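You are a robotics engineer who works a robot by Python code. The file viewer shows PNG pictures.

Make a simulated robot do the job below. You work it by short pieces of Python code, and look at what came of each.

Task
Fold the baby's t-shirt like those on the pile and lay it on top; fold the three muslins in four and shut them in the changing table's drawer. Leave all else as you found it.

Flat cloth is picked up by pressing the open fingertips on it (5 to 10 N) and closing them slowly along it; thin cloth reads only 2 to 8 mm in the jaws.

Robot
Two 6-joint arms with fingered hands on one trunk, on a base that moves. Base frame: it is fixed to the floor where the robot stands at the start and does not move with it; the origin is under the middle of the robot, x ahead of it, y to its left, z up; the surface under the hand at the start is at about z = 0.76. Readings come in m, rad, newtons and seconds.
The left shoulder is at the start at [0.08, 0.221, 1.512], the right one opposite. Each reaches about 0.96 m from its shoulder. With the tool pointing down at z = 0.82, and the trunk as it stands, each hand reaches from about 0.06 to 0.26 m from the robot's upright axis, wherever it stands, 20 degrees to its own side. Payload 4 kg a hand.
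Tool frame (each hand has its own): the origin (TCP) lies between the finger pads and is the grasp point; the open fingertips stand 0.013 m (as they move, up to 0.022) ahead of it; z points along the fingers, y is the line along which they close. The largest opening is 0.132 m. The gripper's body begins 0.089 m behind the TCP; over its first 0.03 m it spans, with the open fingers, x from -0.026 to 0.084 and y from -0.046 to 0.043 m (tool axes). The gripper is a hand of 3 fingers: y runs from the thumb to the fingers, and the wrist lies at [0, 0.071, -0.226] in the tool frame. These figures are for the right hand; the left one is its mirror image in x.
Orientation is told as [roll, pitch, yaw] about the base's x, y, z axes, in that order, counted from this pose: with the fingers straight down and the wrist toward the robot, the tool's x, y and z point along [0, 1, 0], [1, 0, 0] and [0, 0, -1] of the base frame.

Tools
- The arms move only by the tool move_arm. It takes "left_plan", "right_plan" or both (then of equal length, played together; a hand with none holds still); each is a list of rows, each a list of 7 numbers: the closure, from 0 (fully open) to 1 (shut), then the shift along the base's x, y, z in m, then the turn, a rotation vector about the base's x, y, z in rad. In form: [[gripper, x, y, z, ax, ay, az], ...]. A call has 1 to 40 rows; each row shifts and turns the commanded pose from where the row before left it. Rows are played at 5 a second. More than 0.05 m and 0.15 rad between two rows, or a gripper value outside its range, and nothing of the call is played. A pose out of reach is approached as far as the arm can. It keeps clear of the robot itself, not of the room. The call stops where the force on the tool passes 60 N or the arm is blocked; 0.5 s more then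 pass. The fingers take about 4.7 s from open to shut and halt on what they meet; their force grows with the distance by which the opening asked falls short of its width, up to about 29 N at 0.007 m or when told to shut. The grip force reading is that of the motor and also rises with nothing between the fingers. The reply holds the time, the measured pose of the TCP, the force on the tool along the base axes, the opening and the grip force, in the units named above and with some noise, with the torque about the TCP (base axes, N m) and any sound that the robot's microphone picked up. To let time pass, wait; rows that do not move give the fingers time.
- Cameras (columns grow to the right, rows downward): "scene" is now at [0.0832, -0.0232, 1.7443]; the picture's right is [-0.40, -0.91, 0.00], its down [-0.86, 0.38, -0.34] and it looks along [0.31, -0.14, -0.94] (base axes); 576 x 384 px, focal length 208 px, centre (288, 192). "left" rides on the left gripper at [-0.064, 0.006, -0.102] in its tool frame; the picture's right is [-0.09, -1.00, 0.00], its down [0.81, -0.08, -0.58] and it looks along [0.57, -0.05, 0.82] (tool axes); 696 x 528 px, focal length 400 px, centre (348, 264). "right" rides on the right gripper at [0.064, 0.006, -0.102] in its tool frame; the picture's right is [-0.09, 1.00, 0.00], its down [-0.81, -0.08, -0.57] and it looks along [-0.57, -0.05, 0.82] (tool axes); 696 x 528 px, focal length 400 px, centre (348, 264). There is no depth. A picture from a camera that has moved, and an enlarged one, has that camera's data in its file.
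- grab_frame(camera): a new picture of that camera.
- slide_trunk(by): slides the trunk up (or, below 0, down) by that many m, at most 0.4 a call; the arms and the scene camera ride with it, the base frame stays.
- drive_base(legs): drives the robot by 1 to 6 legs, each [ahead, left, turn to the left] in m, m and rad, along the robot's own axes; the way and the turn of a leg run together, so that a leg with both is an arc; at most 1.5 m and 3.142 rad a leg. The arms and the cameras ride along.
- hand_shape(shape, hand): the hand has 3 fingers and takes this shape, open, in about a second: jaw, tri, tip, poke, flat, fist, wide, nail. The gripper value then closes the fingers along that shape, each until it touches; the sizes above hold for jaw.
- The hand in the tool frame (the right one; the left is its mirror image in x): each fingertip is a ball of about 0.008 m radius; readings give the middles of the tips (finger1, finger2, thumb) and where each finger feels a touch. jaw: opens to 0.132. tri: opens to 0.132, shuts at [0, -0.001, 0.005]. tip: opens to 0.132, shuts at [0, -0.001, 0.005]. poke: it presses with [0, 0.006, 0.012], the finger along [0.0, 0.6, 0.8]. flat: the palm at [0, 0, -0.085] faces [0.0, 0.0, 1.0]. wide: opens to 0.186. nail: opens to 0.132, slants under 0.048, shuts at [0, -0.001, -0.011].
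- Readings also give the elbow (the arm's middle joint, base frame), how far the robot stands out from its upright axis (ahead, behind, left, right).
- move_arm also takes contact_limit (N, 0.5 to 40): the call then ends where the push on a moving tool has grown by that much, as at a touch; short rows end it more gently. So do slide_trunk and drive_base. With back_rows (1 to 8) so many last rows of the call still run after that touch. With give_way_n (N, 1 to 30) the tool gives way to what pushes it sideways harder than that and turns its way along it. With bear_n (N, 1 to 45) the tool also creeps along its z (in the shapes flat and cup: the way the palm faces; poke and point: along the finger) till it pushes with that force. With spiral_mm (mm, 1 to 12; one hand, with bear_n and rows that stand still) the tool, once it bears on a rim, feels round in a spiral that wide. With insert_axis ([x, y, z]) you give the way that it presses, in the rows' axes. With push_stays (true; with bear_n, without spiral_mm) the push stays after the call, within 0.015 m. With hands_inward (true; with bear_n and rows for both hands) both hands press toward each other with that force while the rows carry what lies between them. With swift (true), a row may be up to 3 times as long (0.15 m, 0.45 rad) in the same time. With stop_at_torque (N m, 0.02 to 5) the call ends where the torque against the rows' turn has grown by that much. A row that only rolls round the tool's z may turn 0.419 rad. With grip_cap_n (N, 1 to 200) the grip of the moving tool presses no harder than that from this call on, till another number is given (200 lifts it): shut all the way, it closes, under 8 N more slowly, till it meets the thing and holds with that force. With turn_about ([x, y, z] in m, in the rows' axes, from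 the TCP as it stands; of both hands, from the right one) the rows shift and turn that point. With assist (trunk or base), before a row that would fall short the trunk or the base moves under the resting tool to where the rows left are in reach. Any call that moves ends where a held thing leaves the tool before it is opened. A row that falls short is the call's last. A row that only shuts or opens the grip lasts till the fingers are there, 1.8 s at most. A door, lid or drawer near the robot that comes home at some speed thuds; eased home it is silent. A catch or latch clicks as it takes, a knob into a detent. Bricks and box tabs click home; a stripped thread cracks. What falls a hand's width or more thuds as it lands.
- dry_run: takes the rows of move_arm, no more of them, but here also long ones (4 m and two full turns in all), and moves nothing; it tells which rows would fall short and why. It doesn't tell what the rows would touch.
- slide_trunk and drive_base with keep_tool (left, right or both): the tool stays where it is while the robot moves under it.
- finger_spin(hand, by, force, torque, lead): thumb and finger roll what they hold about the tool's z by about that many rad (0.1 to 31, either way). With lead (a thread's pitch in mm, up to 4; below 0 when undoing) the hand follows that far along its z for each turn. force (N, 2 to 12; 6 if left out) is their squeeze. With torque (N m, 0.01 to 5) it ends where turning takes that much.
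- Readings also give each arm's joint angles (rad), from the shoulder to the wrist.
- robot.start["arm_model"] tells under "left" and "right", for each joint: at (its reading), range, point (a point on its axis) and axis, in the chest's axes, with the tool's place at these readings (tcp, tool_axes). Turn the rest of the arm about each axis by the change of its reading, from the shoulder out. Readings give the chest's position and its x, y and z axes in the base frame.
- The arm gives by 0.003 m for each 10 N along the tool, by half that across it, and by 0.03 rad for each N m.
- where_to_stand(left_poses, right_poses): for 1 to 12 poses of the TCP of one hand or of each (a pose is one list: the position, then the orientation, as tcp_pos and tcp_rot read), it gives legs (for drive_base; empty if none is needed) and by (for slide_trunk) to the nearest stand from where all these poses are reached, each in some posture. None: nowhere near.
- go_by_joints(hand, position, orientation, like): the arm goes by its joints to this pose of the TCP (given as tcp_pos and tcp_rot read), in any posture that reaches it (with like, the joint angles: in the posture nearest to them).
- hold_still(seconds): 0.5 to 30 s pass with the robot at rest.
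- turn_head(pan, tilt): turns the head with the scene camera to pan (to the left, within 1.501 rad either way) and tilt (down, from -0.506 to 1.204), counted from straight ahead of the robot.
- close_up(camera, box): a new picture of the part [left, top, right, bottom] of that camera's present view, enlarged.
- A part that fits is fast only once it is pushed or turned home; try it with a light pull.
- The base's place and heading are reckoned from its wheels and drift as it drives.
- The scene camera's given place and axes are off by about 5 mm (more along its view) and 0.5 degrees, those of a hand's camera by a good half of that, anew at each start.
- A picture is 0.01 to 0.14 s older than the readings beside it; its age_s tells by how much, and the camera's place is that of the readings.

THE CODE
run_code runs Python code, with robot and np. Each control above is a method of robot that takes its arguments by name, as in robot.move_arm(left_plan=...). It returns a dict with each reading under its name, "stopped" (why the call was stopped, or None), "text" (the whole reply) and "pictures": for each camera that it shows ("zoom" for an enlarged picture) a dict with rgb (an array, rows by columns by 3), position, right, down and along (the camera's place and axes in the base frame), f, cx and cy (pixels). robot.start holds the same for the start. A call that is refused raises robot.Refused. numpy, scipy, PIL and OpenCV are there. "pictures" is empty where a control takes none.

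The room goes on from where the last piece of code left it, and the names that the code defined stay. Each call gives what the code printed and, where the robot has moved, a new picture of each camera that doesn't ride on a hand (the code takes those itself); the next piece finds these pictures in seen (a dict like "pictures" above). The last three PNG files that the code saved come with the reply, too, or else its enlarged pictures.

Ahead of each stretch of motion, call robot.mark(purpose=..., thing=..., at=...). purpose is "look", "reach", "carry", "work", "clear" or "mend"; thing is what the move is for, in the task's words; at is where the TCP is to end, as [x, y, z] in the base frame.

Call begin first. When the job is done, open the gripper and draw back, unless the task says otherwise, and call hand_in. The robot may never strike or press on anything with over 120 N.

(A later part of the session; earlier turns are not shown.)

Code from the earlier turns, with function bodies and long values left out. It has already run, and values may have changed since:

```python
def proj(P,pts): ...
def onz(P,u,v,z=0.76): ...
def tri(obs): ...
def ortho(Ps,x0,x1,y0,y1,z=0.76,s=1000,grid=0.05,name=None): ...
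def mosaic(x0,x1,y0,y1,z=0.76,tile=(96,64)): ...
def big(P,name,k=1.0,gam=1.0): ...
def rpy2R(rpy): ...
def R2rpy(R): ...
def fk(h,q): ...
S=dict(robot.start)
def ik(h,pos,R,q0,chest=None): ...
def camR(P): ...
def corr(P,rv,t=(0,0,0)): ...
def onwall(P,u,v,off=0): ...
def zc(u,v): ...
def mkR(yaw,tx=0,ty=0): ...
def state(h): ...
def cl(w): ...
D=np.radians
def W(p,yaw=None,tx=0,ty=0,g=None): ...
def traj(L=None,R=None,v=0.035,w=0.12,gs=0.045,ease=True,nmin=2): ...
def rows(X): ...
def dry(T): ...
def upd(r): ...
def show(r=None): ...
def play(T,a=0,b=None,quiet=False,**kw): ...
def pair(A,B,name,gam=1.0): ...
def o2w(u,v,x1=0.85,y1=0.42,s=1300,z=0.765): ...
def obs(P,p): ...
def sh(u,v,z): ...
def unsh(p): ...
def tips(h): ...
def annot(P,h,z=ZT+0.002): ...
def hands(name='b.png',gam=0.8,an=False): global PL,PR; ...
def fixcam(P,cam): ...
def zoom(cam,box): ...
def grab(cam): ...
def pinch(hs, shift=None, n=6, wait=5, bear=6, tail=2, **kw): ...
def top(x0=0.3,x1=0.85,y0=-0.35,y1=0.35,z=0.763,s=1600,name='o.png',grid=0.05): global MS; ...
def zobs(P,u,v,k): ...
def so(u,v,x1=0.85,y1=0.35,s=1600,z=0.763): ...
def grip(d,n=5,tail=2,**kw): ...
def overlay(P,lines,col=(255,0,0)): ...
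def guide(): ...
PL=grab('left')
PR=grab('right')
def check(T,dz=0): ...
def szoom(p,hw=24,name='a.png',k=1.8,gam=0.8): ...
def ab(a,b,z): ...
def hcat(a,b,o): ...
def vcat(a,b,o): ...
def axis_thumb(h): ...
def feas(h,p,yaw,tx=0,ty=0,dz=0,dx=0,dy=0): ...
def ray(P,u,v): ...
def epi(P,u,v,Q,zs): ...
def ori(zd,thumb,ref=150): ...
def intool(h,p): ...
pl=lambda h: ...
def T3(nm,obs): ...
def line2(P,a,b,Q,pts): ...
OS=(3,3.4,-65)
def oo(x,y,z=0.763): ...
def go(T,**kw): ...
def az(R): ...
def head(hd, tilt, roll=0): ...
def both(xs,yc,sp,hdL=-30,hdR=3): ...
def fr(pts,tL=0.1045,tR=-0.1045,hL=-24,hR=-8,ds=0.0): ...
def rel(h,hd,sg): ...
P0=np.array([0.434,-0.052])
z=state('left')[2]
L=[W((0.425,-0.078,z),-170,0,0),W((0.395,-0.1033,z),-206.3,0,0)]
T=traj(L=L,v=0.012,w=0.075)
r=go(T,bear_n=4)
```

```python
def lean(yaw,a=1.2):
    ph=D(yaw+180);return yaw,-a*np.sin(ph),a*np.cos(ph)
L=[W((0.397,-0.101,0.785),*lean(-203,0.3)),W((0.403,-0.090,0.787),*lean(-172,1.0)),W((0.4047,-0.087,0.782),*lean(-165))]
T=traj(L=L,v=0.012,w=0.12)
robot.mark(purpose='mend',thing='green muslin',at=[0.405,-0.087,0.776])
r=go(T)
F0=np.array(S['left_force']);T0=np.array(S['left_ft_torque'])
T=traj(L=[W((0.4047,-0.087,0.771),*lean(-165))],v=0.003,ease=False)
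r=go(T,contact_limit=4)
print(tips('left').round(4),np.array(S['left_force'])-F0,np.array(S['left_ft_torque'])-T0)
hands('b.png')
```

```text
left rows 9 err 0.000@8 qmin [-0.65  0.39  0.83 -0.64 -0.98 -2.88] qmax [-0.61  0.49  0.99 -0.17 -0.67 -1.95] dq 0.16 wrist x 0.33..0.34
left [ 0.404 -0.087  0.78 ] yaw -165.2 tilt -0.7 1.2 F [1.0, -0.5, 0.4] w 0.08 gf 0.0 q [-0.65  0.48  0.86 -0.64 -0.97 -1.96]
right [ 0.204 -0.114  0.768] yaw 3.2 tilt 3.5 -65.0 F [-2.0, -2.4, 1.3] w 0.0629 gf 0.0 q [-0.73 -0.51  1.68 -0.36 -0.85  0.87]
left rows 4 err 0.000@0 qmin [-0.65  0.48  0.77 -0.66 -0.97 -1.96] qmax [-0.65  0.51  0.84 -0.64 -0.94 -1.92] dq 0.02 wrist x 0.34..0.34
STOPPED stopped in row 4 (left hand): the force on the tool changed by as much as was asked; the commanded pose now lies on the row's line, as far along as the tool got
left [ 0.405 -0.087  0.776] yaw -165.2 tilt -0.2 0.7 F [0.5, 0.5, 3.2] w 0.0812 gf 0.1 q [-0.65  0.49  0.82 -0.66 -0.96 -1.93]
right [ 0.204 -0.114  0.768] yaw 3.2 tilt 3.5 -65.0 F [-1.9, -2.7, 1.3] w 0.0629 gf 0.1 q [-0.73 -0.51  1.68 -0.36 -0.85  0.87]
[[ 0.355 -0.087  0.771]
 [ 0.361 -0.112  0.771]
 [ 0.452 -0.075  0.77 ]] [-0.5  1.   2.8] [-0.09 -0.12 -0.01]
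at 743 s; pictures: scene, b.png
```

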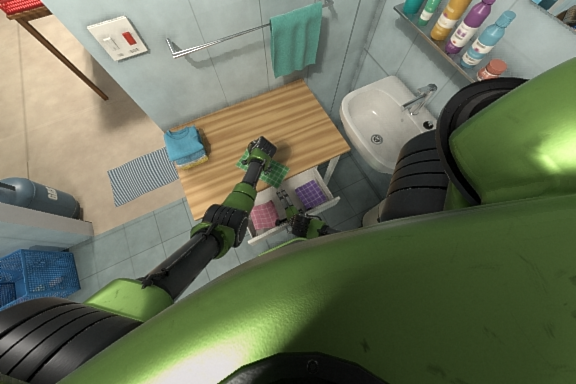

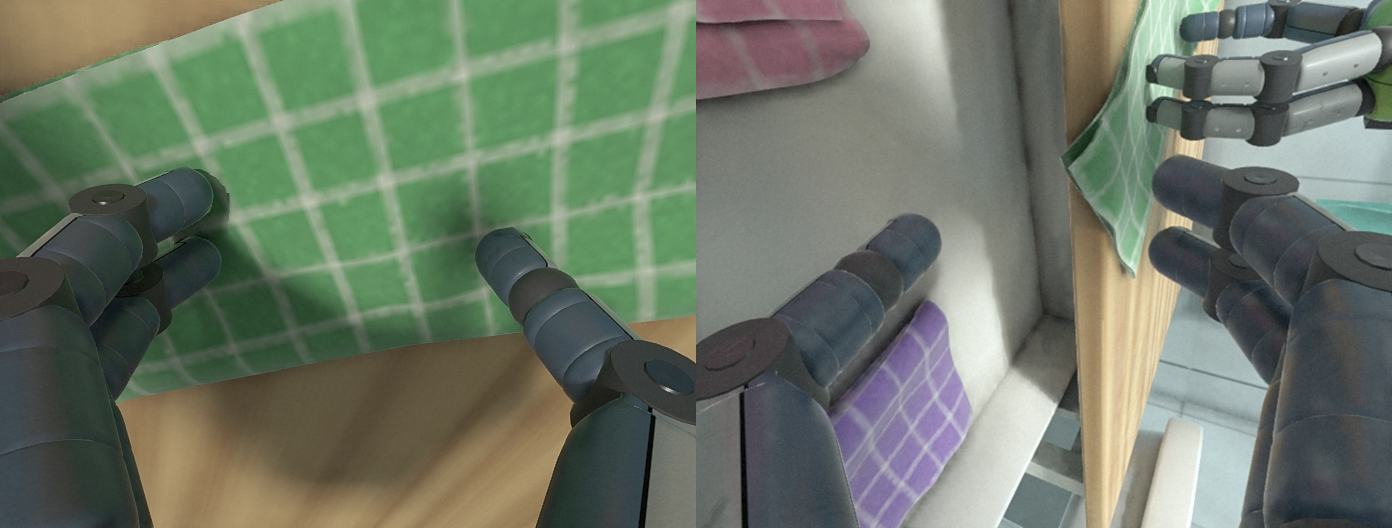

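```python
z=state('left')[2]
L=[W((0.398,-0.099,z),*lean(-183,0.58)),W((0.3853,-0.108,z),*lean(-197.5,0.55))]
T=traj(L=L,v=0.008,w=0.06)
robot.mark(purpose='work',thing='green muslin',at=[0.385,-0.108,float(z)])
r=go(T,bear_n=6)
print(tips('left').round(4),np.array(S['left_force'])-F0,np.array(S['left_ft_torque'])-T0)
top(0.15,0.55,-0.28,0.1,z=0.765,s=2400,name='o.png',grid=0.05)
hands('b.png')
```

```text
left rows 12 err 0.000@6 qmin [-0.65  0.39  0.8  -0.66 -0.95 -2.62] qmax [-0.65  0.5   0.97 -0.33 -0.73 -1.93] dq 0.08 wrist x 0.32..0.34
left [ 0.387 -0.108  0.775] yaw -197.3 tilt 0.1 0.7 F [2.0, 0.6, 5.3] w 0.0792 gf 0.0 q [-0.65  0.39  0.97 -0.33 -0.73 -2.62]
right [ 0.204 -0.114  0.769] yaw 3.2 tilt 3.5 -65.1 F [-2.1, -2.6, 1.2] w 0.0629 gf 0.0 q [-0.73 -0.51  1.68 -0.36 -0.85  0.87]
[[ 0.345 -0.082  0.77 ]
 [ 0.336 -0.105  0.771]
 [ 0.433 -0.122  0.771]] [1.  1.1 4.9] [-0.09 -0.22  0.04]
at 747 s; pictures: scene, o.png, b.png
```

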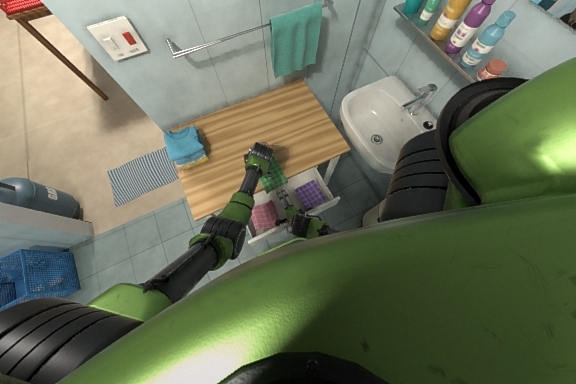

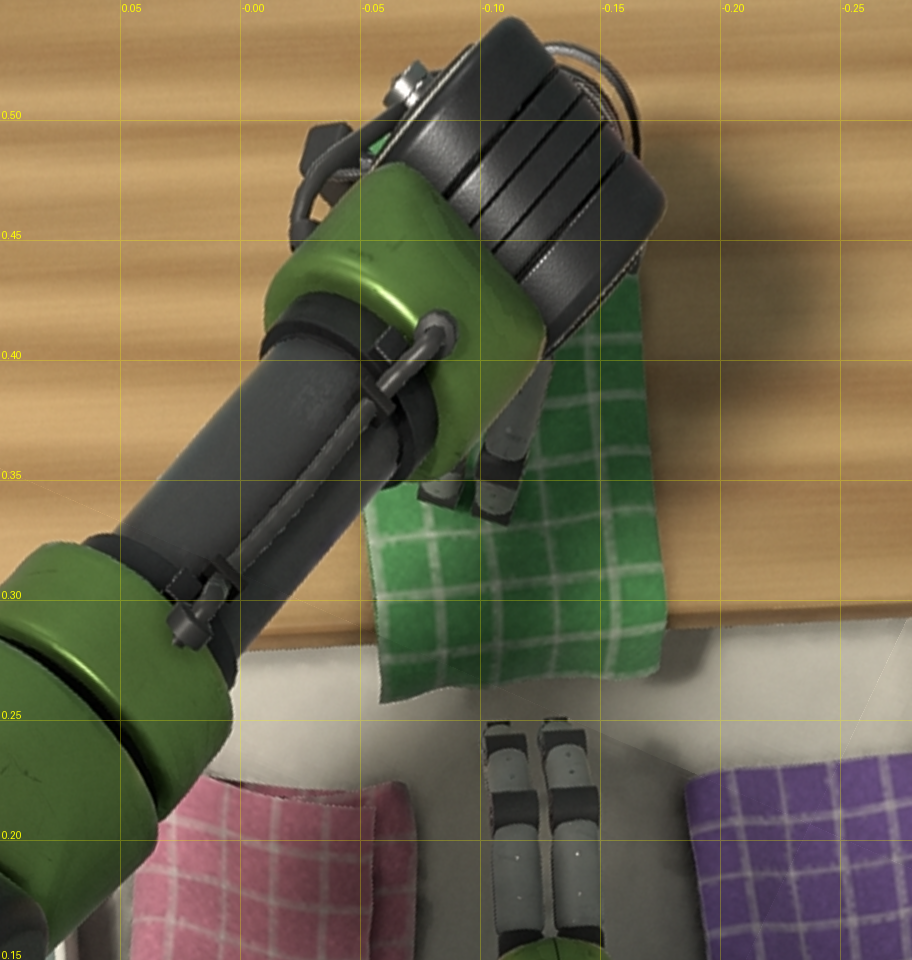

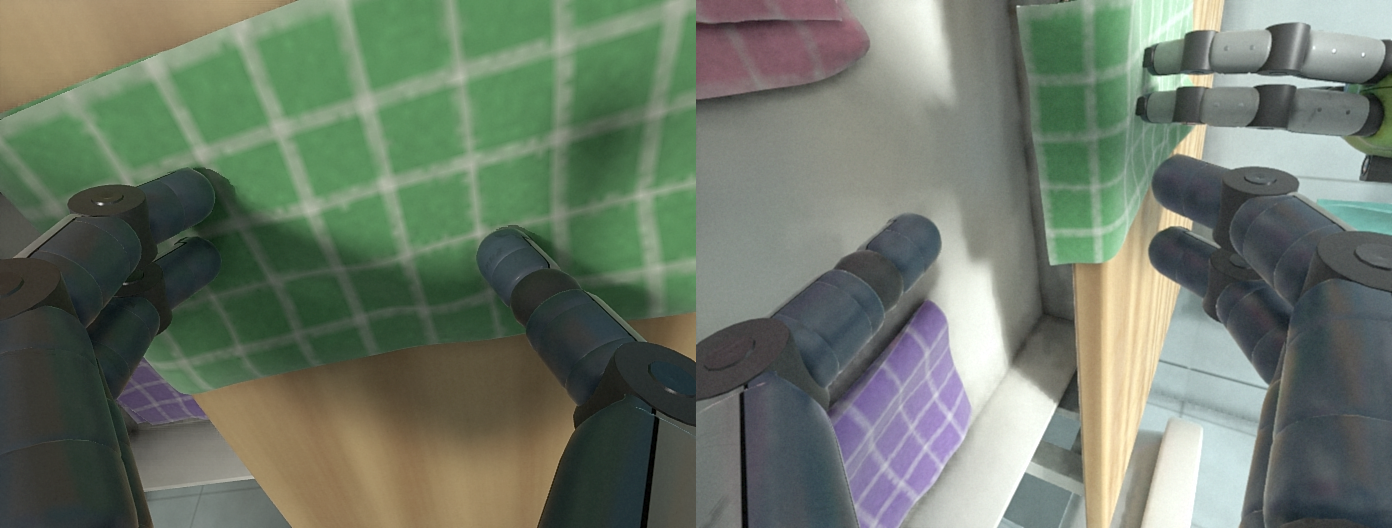

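```python
P=grab('scene')
def so(x,y,z=0.765):
    uv,_=proj(P,[x,y,z]);return (P,uv[0],uv[1])
T3('L',[so(0.257,-0.059),(PR,1017-696,7)])
T3('R',[so(0.271,-0.174),(PR,1051-696,264)])
T3('m',[so(0.2645,-0.106),(PR,1036-696,138)])
T3('m1',[so(0.283,-0.106),(PR,1094-696,138)])
print(tips('right').round(4))
L=[W((0.385,-0.106,0.79),-196,0,0),W((0.37,-0.05,0.835),-170,0,-5),W((0.31,0.07,0.875),-130,0,-18),W((0.25,0.17,0.885),-95,0,-28)]
T=traj(L=L,v=0.04,w=0.13);check(T);dry(T)
```

```text
L [ 0.27  -0.057  0.729] [0.003 0.003]
R [ 0.285 -0.18   0.728] [0.001 0.001]
m [ 0.279 -0.108  0.727] [0.001 0.001]
m1 [ 0.287 -0.107  0.754] [0. 0.]
[[ 0.225 -0.1    0.801]
 [ 0.227 -0.124  0.803]
 [ 0.192 -0.114  0.73 ]]
left rows 17 err 0.000@0 qmin [-0.66 -0.35  0.95 -0.91 -1.6  -2.62] qmax [-0.49  0.4   2.04 -0.33 -0.73 -1.05] dq 0.13 wrist x 0.14..0.32
every row is in reach
left fingertips at the last pose, as now bent (base frame): [[0.236, 0.124, 0.871], [0.257, 0.122, 0.882], [0.254, 0.219, 0.881]]
at 747 s; pictures: scene
```

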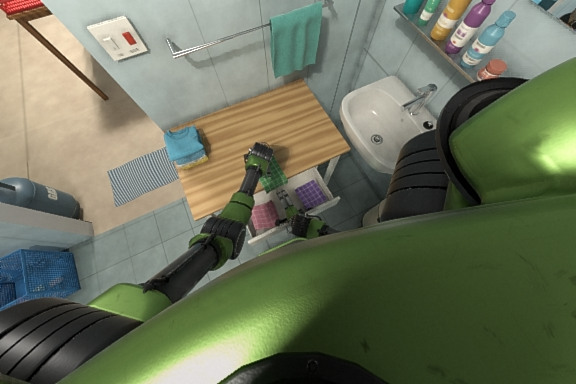

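```python
y=-0.118
R=[W((0.208,-0.1145,0.766),*OS),W((0.23,-0.118,0.755),*OS),W((0.255,-0.119,0.7505),*OS),W((0.275,-0.119,0.7495),*OS)]
T=traj(L=L,R=R,v=0.04,w=0.13)
robot.mark(purpose='reach',thing='green muslin',at=[0.275,-0.119,0.7495])
r=go(T)
print(tips('right').round(4))
top(0.15,0.55,-0.28,0.1,z=0.765,s=2400,name='o.png',grid=0.05)
PR=grab('right');big(PR,'b.png',1.5,0.8)
```

```text
left rows 17 err 0.000@0 qmin [-0.66 -0.35  0.95 -0.91 -1.6  -2.62] qmax [-0.49  0.4   2.04 -0.33 -0.73 -1.05] dq 0.13 wrist x 0.14..0.32
right rows 17 err 0.000@7 qmin [-0.72 -0.51  1.52 -0.36 -0.85  0.56] qmax [-0.48 -0.35  1.68 -0.25 -0.78  0.86] dq 0.03 wrist x 0.03..0.10
left [0.248 0.17  0.883] yaw -95.0 tilt -0.2 -28.0 F [0.3, -1.1, 0.2] w 0.0798 gf 0.0 q [-0.5  -0.36  2.05 -0.86 -1.59 -1.04]
right [ 0.275 -0.119  0.75 ] yaw 3.1 tilt 3.3 -65.0 F [-2.5, -2.8, 1.0] w 0.0629 gf 0.0 q [-0.48 -0.36  1.53 -0.26 -0.78  0.57]
[[ 0.296 -0.105  0.782]
 [ 0.297 -0.129  0.784]
 [ 0.262 -0.119  0.711]]
at 751 s; pictures: scene, o.png, b.png
```

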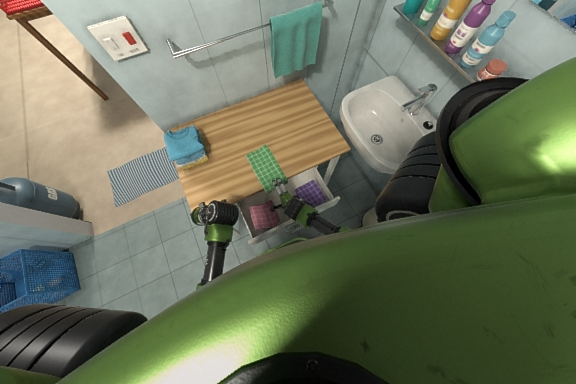

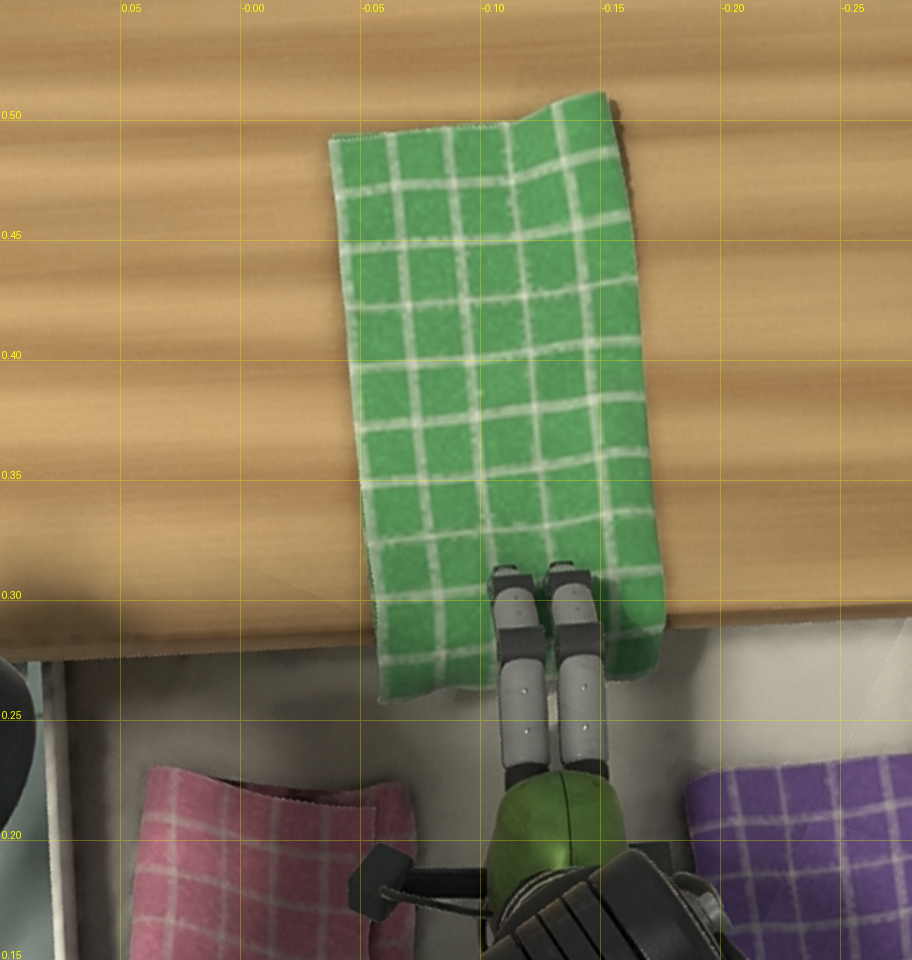

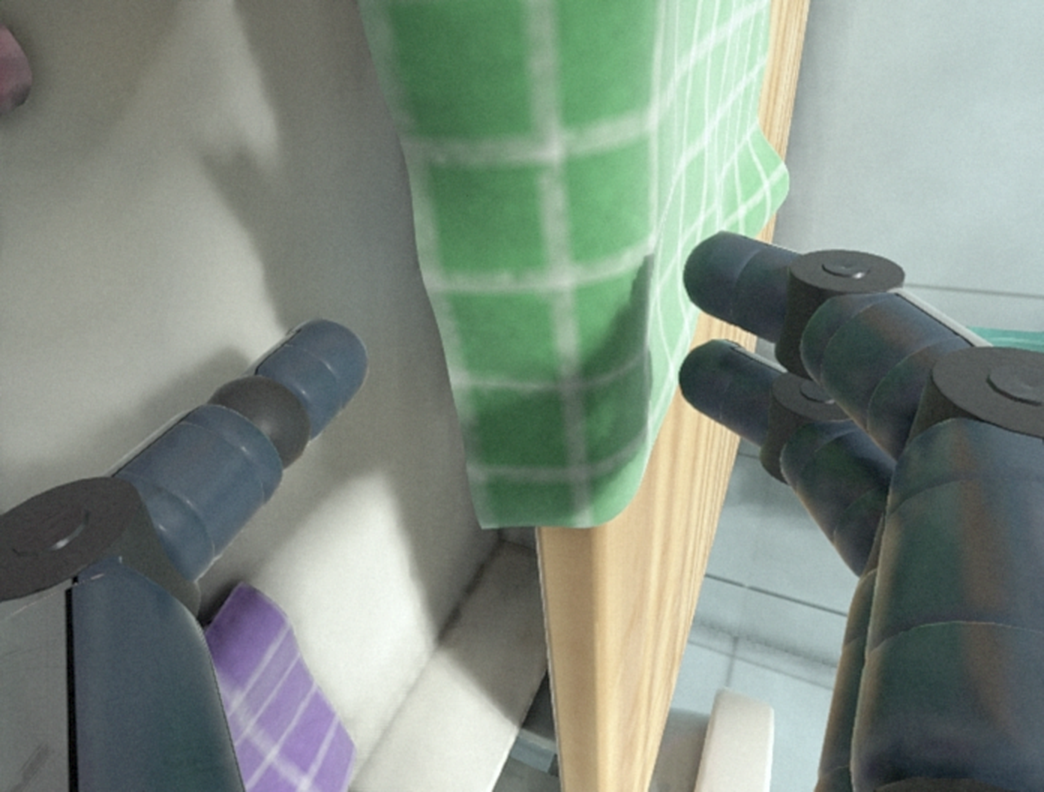

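```python
y=-0.1185
R=[W((0.306,y+0.001,0.750),*OS,g=cl(0.064)),W((0.297,y,0.757),*OS,g=cl(0.052)),W((0.286,y,0.761),*OS,g=cl(0.036)),W((0.277,y,0.762),*OS,g=cl(0.017))]
T=traj(R=R,v=0.008,gs=0.04)
robot.mark(purpose='reach',thing='green muslin',at=[0.274,y,0.762])
r=go(T)
PR=grab('right');big(PR,'b.png',1.5,0.8)
```

```text
right rows 15 err 0.000@8 qmin [-0.48 -0.36  1.47 -0.25 -0.82  0.49] qmax [-0.42 -0.28  1.57 -0.21 -0.78  0.57] dq 0.02 wrist x 0.10..0.13
left [0.249 0.17  0.883] yaw -95.0 tilt -0.2 -28.0 F [0.3, -1.1, 0.4] w 0.0798 gf 0.0 q [-0.5  -0.36  2.05 -0.86 -1.59 -1.04]
right [ 0.277 -0.118  0.762] yaw 3.2 tilt 3.5 -65.1 F [-1.4, -2.8, 0.8] w 0.0174 gf 4.4 q [-0.48 -0.36  1.57 -0.24 -0.82  0.55]
at 755 s; pictures: scene, b.png
```

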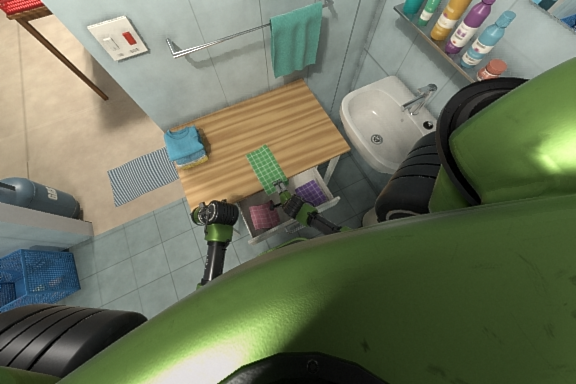

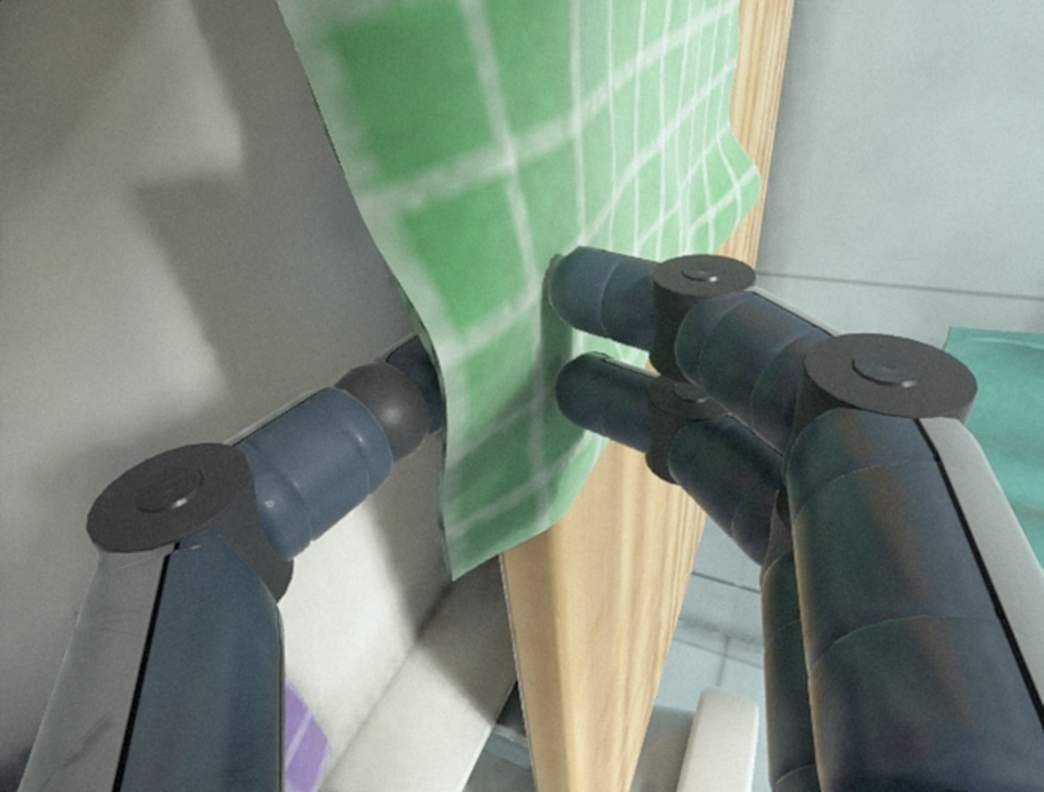

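```python
T=traj(R=[W((0.274,y,0.762),*OS,g=1.0)],v=0.008,gs=0.04,ease=False)
robot.mark(purpose='reach',thing='green muslin',at=[0.274,y,0.762])
r=go(T)
for i in range(2):
    if S['right_width']<0.006 and S['right_grip_force']>9: break
    r=robot.move_arm(right_plan=[[1,0,0,0,0,0,0]]);upd(r)
show()
PR=grab('right');big(PR,'a.png',1.2,0.8)
R=[W((0.258,-0.123,0.815),8,4,-58),W((0.232,-0.148,0.875),32,14,-46),W((0.207,-0.192,0.918),65,25,-25),W((0.204,-0.232,0.915),82,32,0)]
T=traj(R=R,v=0.024,w=0.11)
check(T);dry(T)
```

```text
right rows 4 err 0.000@0 qmin [-0.48 -0.37  1.57 -0.24 -0.82  0.55] qmax [-0.47 -0.36  1.58 -0.24 -0.82  0.55] dq 0.00 wrist x 0.10..0.10
left [0.249 0.17  0.883] yaw -95.0 tilt -0.2 -28.0 F [0.3, -1.1, 0.5] w 0.0798 gf 0.0 q [-0.5  -0.36  2.05 -0.86 -1.59 -1.04]
right [ 0.274 -0.119  0.762] yaw 2.7 tilt 3.8 -64.9 F [-1.3, -2.1, 1.3] w 0.0078 gf 12.0 q [-0.48 -0.37  1.58 -0.23 -0.81  0.54]
left [0.249 0.17  0.883] yaw -95.0 tilt -0.2 -28.0 F [0.3, -0.6, 0.3] w 0.0798 gf 0.1 q [-0.5  -0.36  2.05 -0.86 -1.59 -1.04]
right [ 0.274 -0.119  0.762] yaw 2.7 tilt 3.8 -64.8 F [-1.3, -1.9, 1.5] w 0.0075 gf 12.3 q [-0.48 -0.37  1.58 -0.23 -0.81  0.54]
right rows 21 err 0.000@16 qmin [-0.47 -0.49  1.58 -0.22 -1.96 -1.75] qmax [ 0.23 -0.18  2.27 -0.16 -0.81  0.53] dq 0.15 wrist x 0.10..0.21
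every row is in reach
right fingertips at the last pose, as now bent (base frame): [[0.193, -0.223, 0.918], [0.217, -0.225, 0.916], [0.203, -0.237, 0.911]]
at 757 s; pictures: scene, a.png
```

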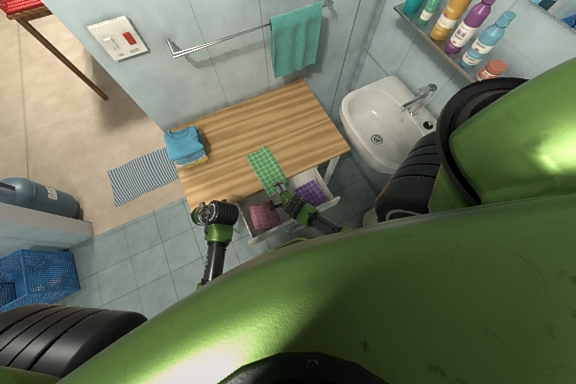

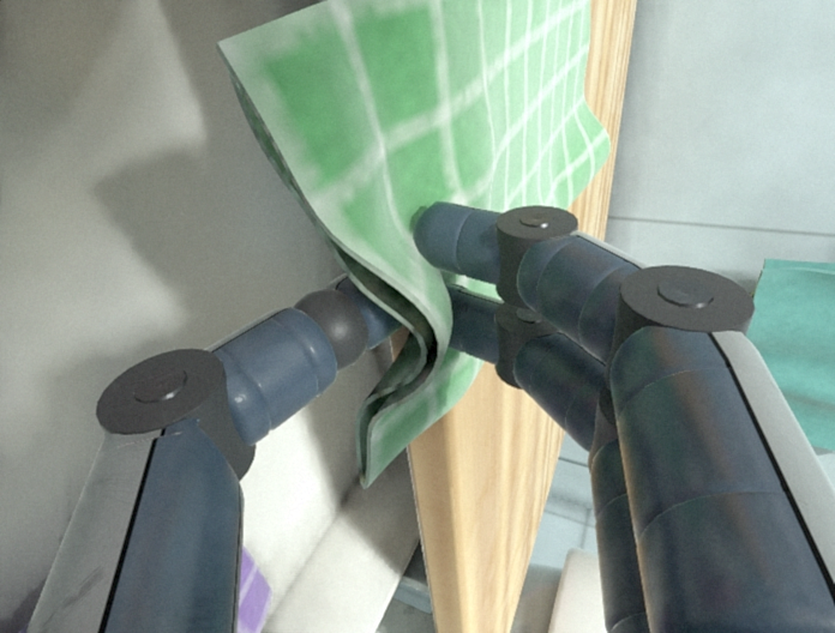

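```python
robot.mark(purpose='carry',thing='green muslin',at=[0.204,-0.232,0.915])
r=go(T)
PR=grab('right');PL=grab('left');pair(PL,PR,'b.png',0.8)
top(0.05,0.40,-0.40,0.10,z=0.66,s=2200,name='o.png')
```

```text
right rows 21 err 0.000@16 qmin [-0.47 -0.49  1.58 -0.22 -1.96 -1.75] qmax [ 0.23 -0.18  2.27 -0.16 -0.81  0.53] dq 0.15 wrist x 0.10..0.21
left [0.249 0.17  0.883] yaw -95.1 tilt -0.1 -28.0 F [0.5, -1.0, 0.2] w 0.0798 gf 0.0 q [-0.5  -0.36  2.05 -0.86 -1.59 -1.04]
right [ 0.204 -0.232  0.915] yaw 82.0 tilt 31.9 -0.4 F [-3.2, 0.9, -1.0] w 0.0075 gf 11.9 q [ 0.23 -0.19  2.1  -0.16 -1.96 -1.74]
at 764 s; pictures: scene, b.png, o.png
```

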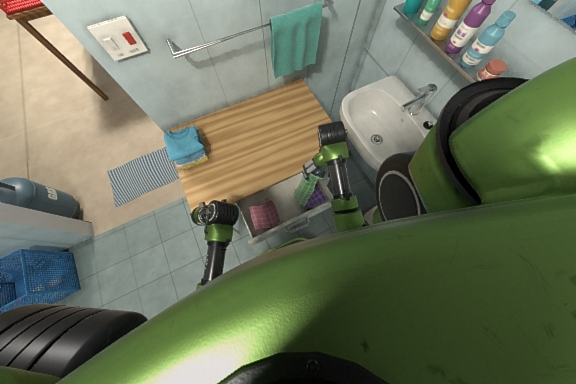

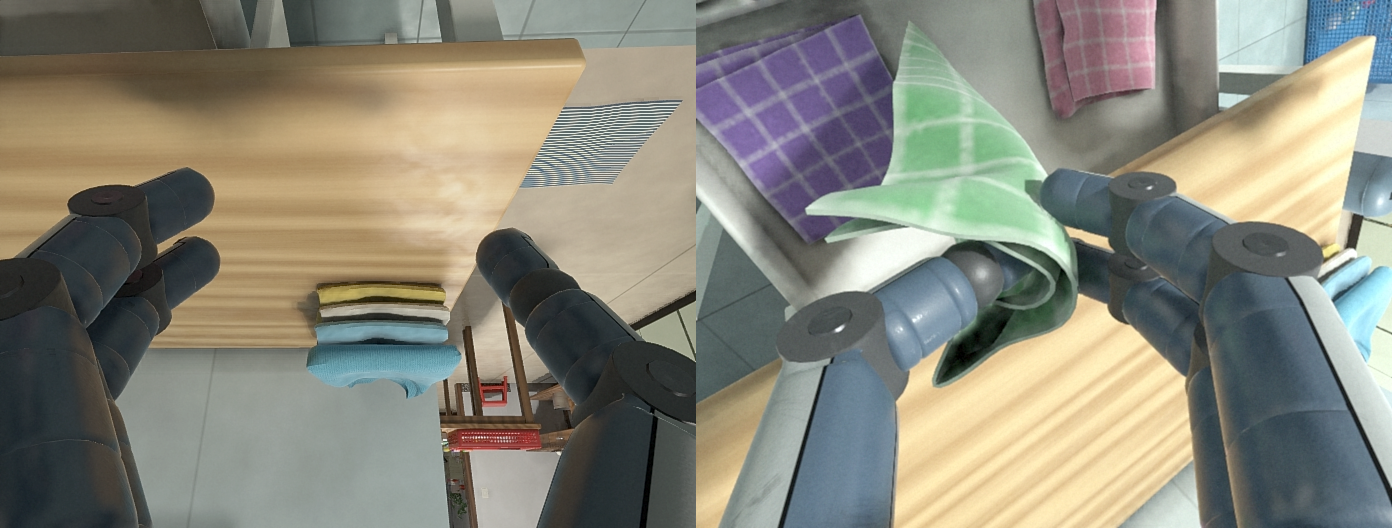

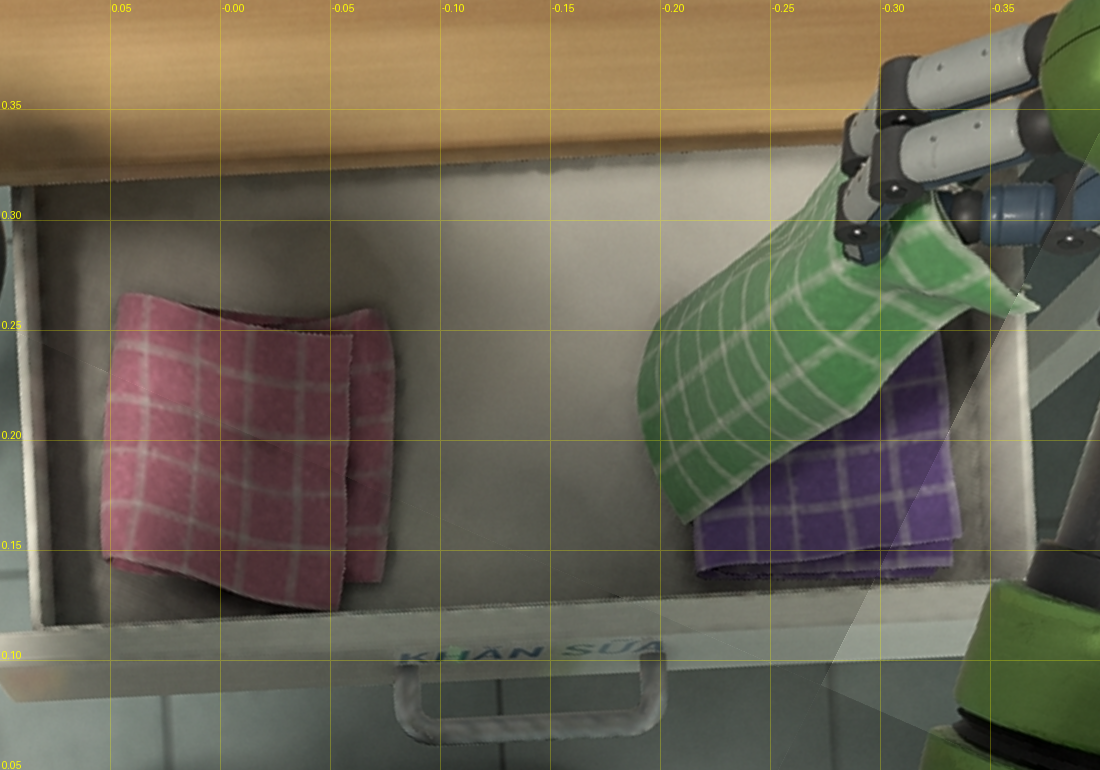

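```python
P=grab('scene')
T3('near corner',[so(0.162,-0.211,0.66),(PR,910-696,21)])
R=[W((0.204,-0.234,0.882),82,33,0),W((0.204,-0.212,0.846),84,35,0),W((0.203,-0.169,0.808),88,38,0)]
T=traj(R=R,v=0.016,w=0.1)
robot.mark(purpose='work',thing='green muslin',at=[0.203,-0.169,0.808])
r=go(T)
PR=grab('right');big(PR,'b.png',1.2,0.8)
top(0.05,0.40,-0.40,0.10,z=0.66,s=2200,name='o.png')
```

```text
near corner [ 0.143 -0.198  0.733] [0.002 0.002]
right rows 11 err 0.000@11 qmin [ 0.1  -0.24  1.8  -0.16 -1.95 -1.75] qmax [ 0.25 -0.18  2.09 -0.04 -1.59 -1.65] dq 0.04 wrist x 0.21..0.21
left [0.249 0.17  0.883] yaw -95.0 tilt -0.2 -28.0 F [0.6, -0.7, 0.3] w 0.0798 gf 0.0 q [-0.5  -0.36  2.05 -0.86 -1.59 -1.04]
right [ 0.203 -0.169  0.808] yaw 87.9 tilt 38.0 -0.2 F [-4.4, 0.4, -0.1] w 0.0075 gf 12.4 q [ 0.1  -0.24  1.81 -0.04 -1.58 -1.65]
at 768 s; pictures: scene, b.png, o.png
```

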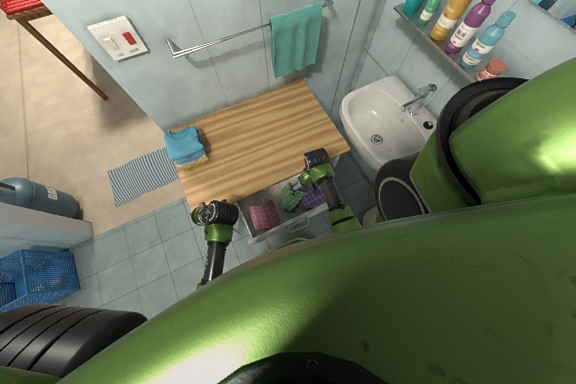

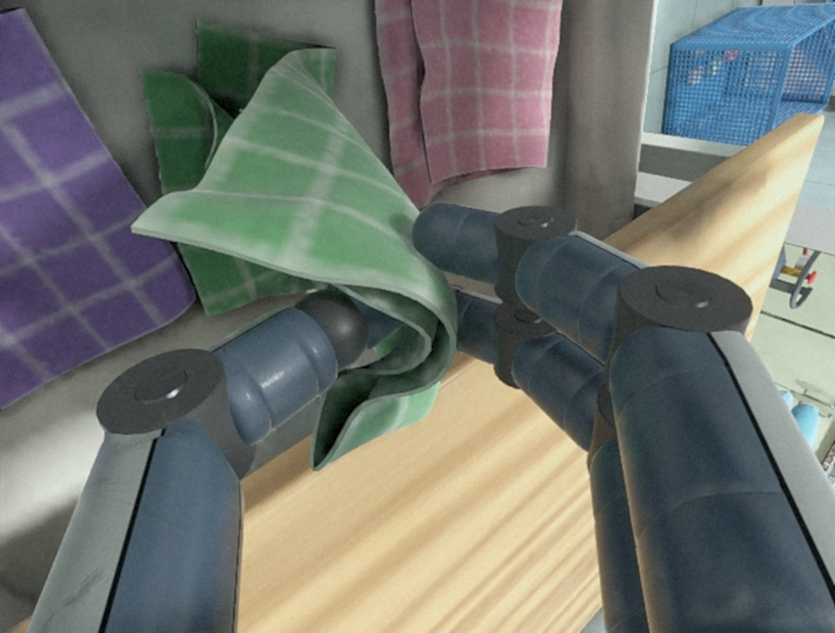

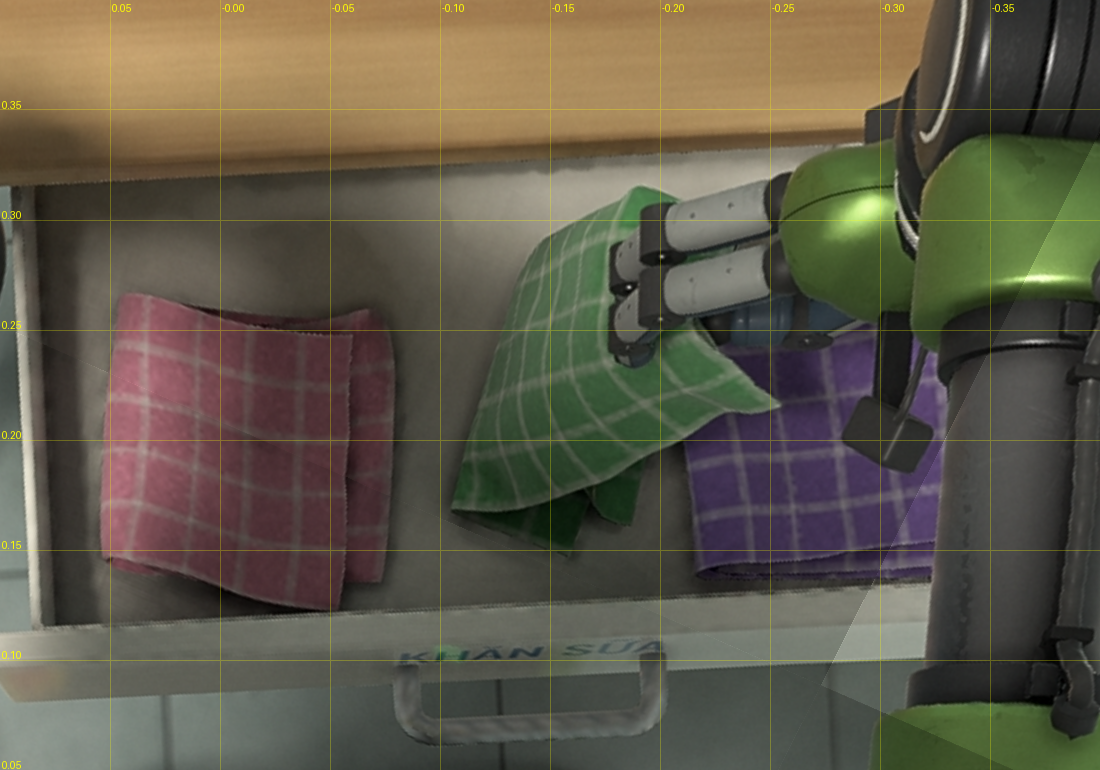

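```python
Z=zoom('right',[80,0,340,290]);big(Z,'a.png',1.6,0.55)
Z2=szoom([0.19,-0.16,0.67],hw=22,name='b.png',k=1.8,gam=0.6)
for uv in ((145,70),(197,20),(335,48),(208,315),(160,190),(215,110)):
    print(uv,onz(PR,uv[0]/1.2,uv[1]/1.2,0.659).round(3))
```

```text
(145, 70) [ 0.155 -0.184  0.659]
(197, 20) [ 0.142 -0.158  0.659]
(335, 48) [ 0.162 -0.098  0.659]
(208, 315) [ 0.265 -0.201  0.659]
(160, 190) [ 0.2   -0.197  0.659]
(215, 110) [ 0.175 -0.163  0.659]
at 768 s; pictures: a.png, b.png
```

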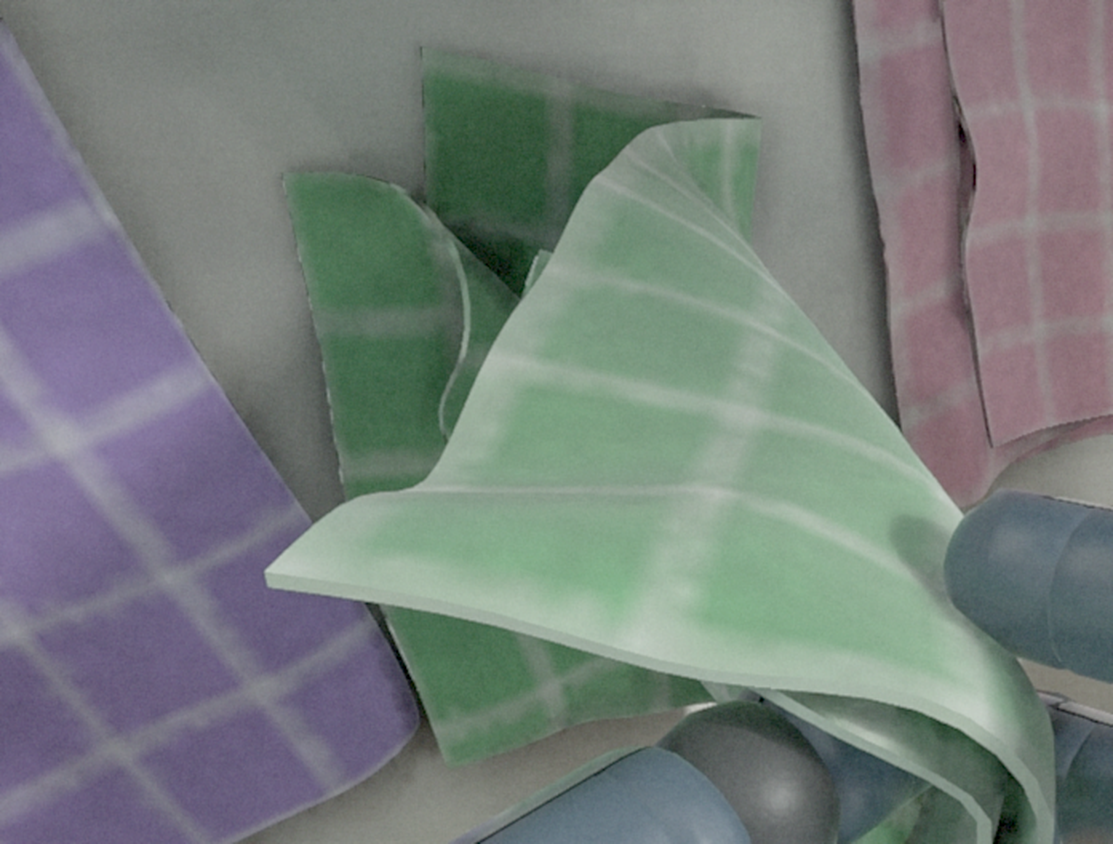

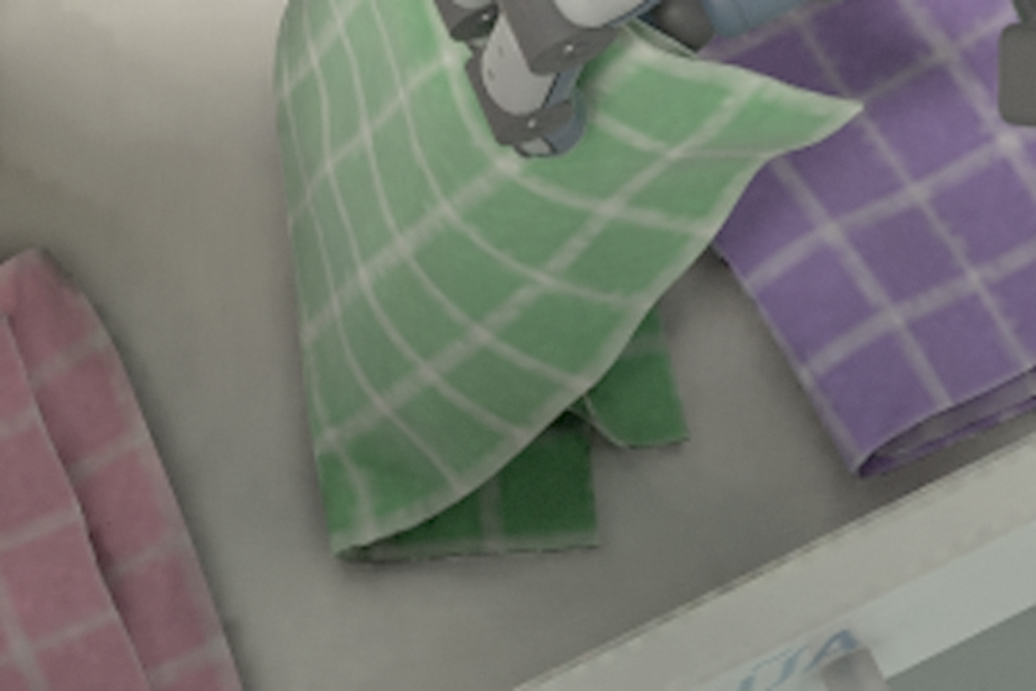

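```python
R=[W((0.203,-0.108,0.770),91,40,0),W((0.203,-0.040,0.738),93,42,0)]
T=traj(R=R,v=0.016,w=0.1)
robot.mark(purpose='work',thing='green muslin',at=[0.203,-0.04,0.738])
r=go(T)
PR=grab('right');big(PR,'b.png',1.4,0.6)
top(0.05,0.40,-0.40,0.10,z=0.66,s=2200,name='o.png')
Z2=szoom([0.19,-0.13,0.67],hw=24,name='a.png',k=1.6,gam=0.6)
```

```text
right rows 12 err 0.000@1 qmin [-0.29 -0.24  1.53 -0.04 -1.58 -1.65] qmax [ 0.1  -0.18  1.81  0.03 -1.3  -1.33] dq 0.04 wrist x 0.20..0.21
left [0.249 0.17  0.883] yaw -95.0 tilt -0.2 -28.0 F [0.6, -0.8, 0.3] w 0.0798 gf 0.1 q [-0.5  -0.36  2.05 -0.86 -1.59 -1.04]
right [ 0.203 -0.04   0.738] yaw 93.1 tilt 41.9 0.5 F [-4.5, 0.4, -0.6] w 0.0075 gf 11.9 q [-0.29 -0.18  1.52  0.03 -1.31 -1.33]
at 771 s; pictures: scene, b.png, o.png, a.png
```

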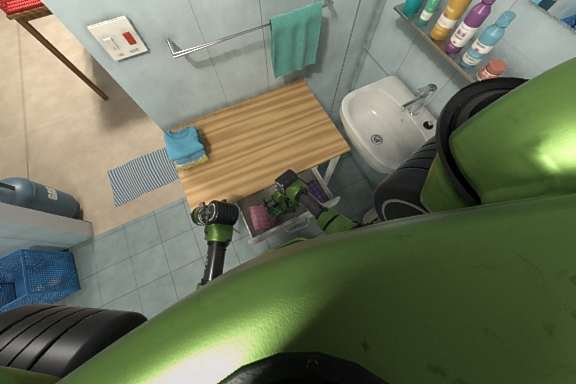

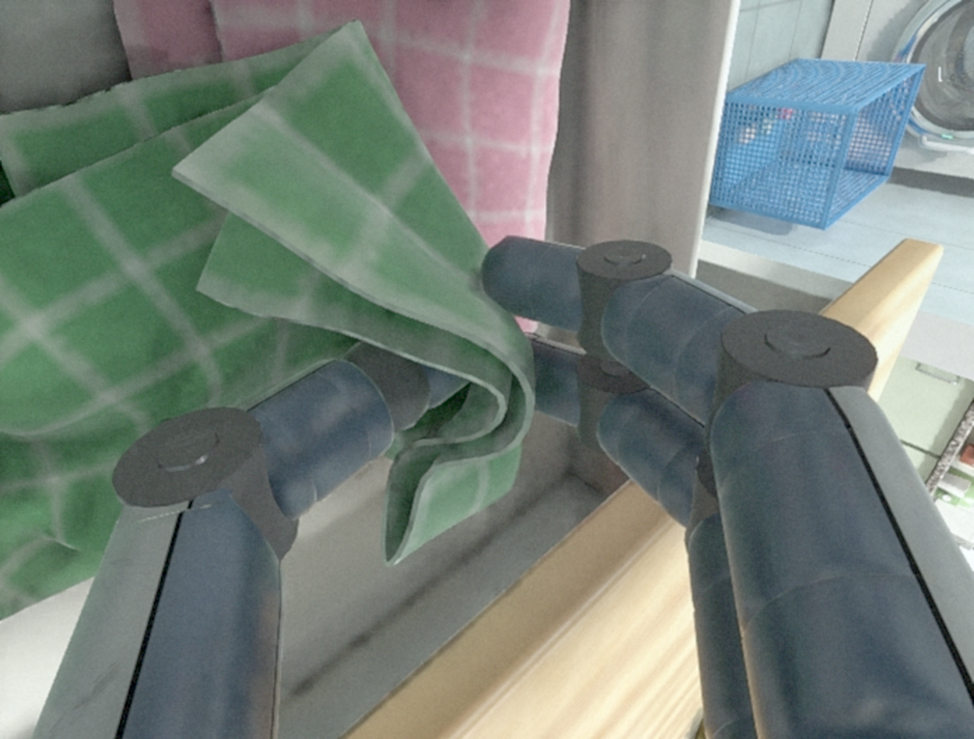

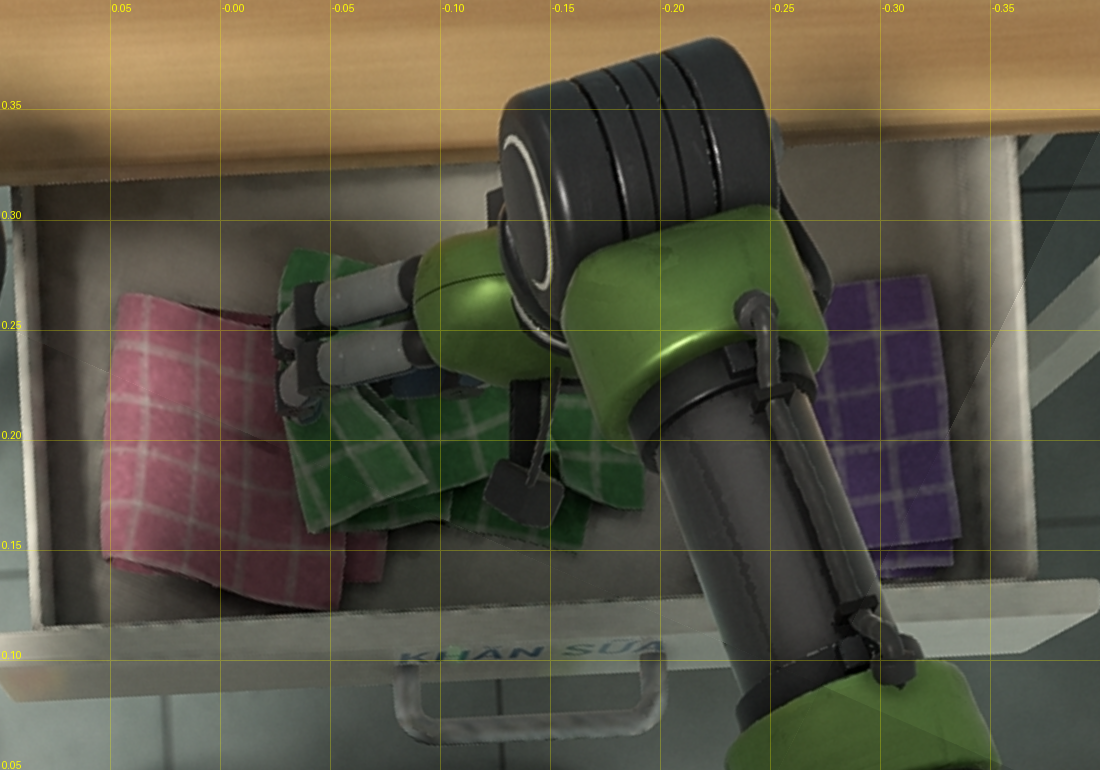

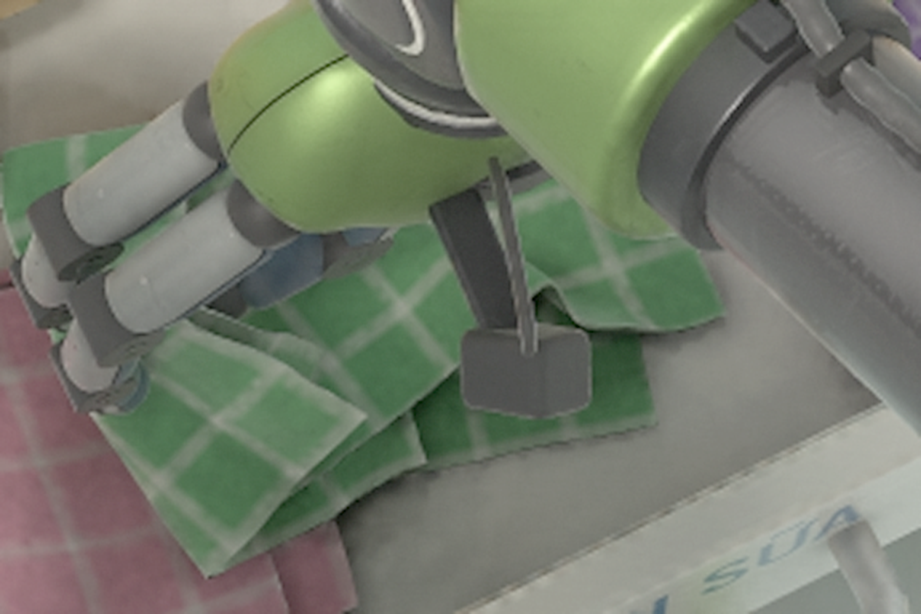

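```python
R=[W((0.203,-0.030,0.768),93,42,0),W((0.202,-0.012,0.795),93,42,0)]
T=traj(R=R,v=0.012,w=0.1)
robot.mark(purpose='mend',thing='green muslin',at=[0.202,-0.012,0.795])
r=go(T)
PR=grab('right');big(PR,'b.png',1.4,0.6)
top(0.05,0.40,-0.40,0.10,z=0.66,s=2200,name='o.png')
Z2=szoom([0.19,-0.11,0.67],hw=24,name='a.png',k=1.6,gam=0.6)
```

```text
right rows 8 err 0.000@1 qmin [-0.38 -0.2   1.52  0.02 -1.47 -1.33] qmax [-0.29 -0.18  1.71  0.03 -1.31 -1.24] dq 0.04 wrist x 0.20..0.20
left [0.249 0.17  0.883] yaw -95.0 tilt -0.2 -28.0 F [0.8, -0.7, 0.3] w 0.0798 gf 0.1 q [-0.5  -0.36  2.05 -0.86 -1.59 -1.04]
right [ 0.202 -0.012  0.795] yaw 93.3 tilt 42.2 -0.0 F [-4.6, 0.2, -1.5] w 0.0075 gf 12.5 q [-0.38 -0.2   1.72  0.02 -1.47 -1.24]
at 773 s; pictures: scene, b.png, o.png, a.png
```

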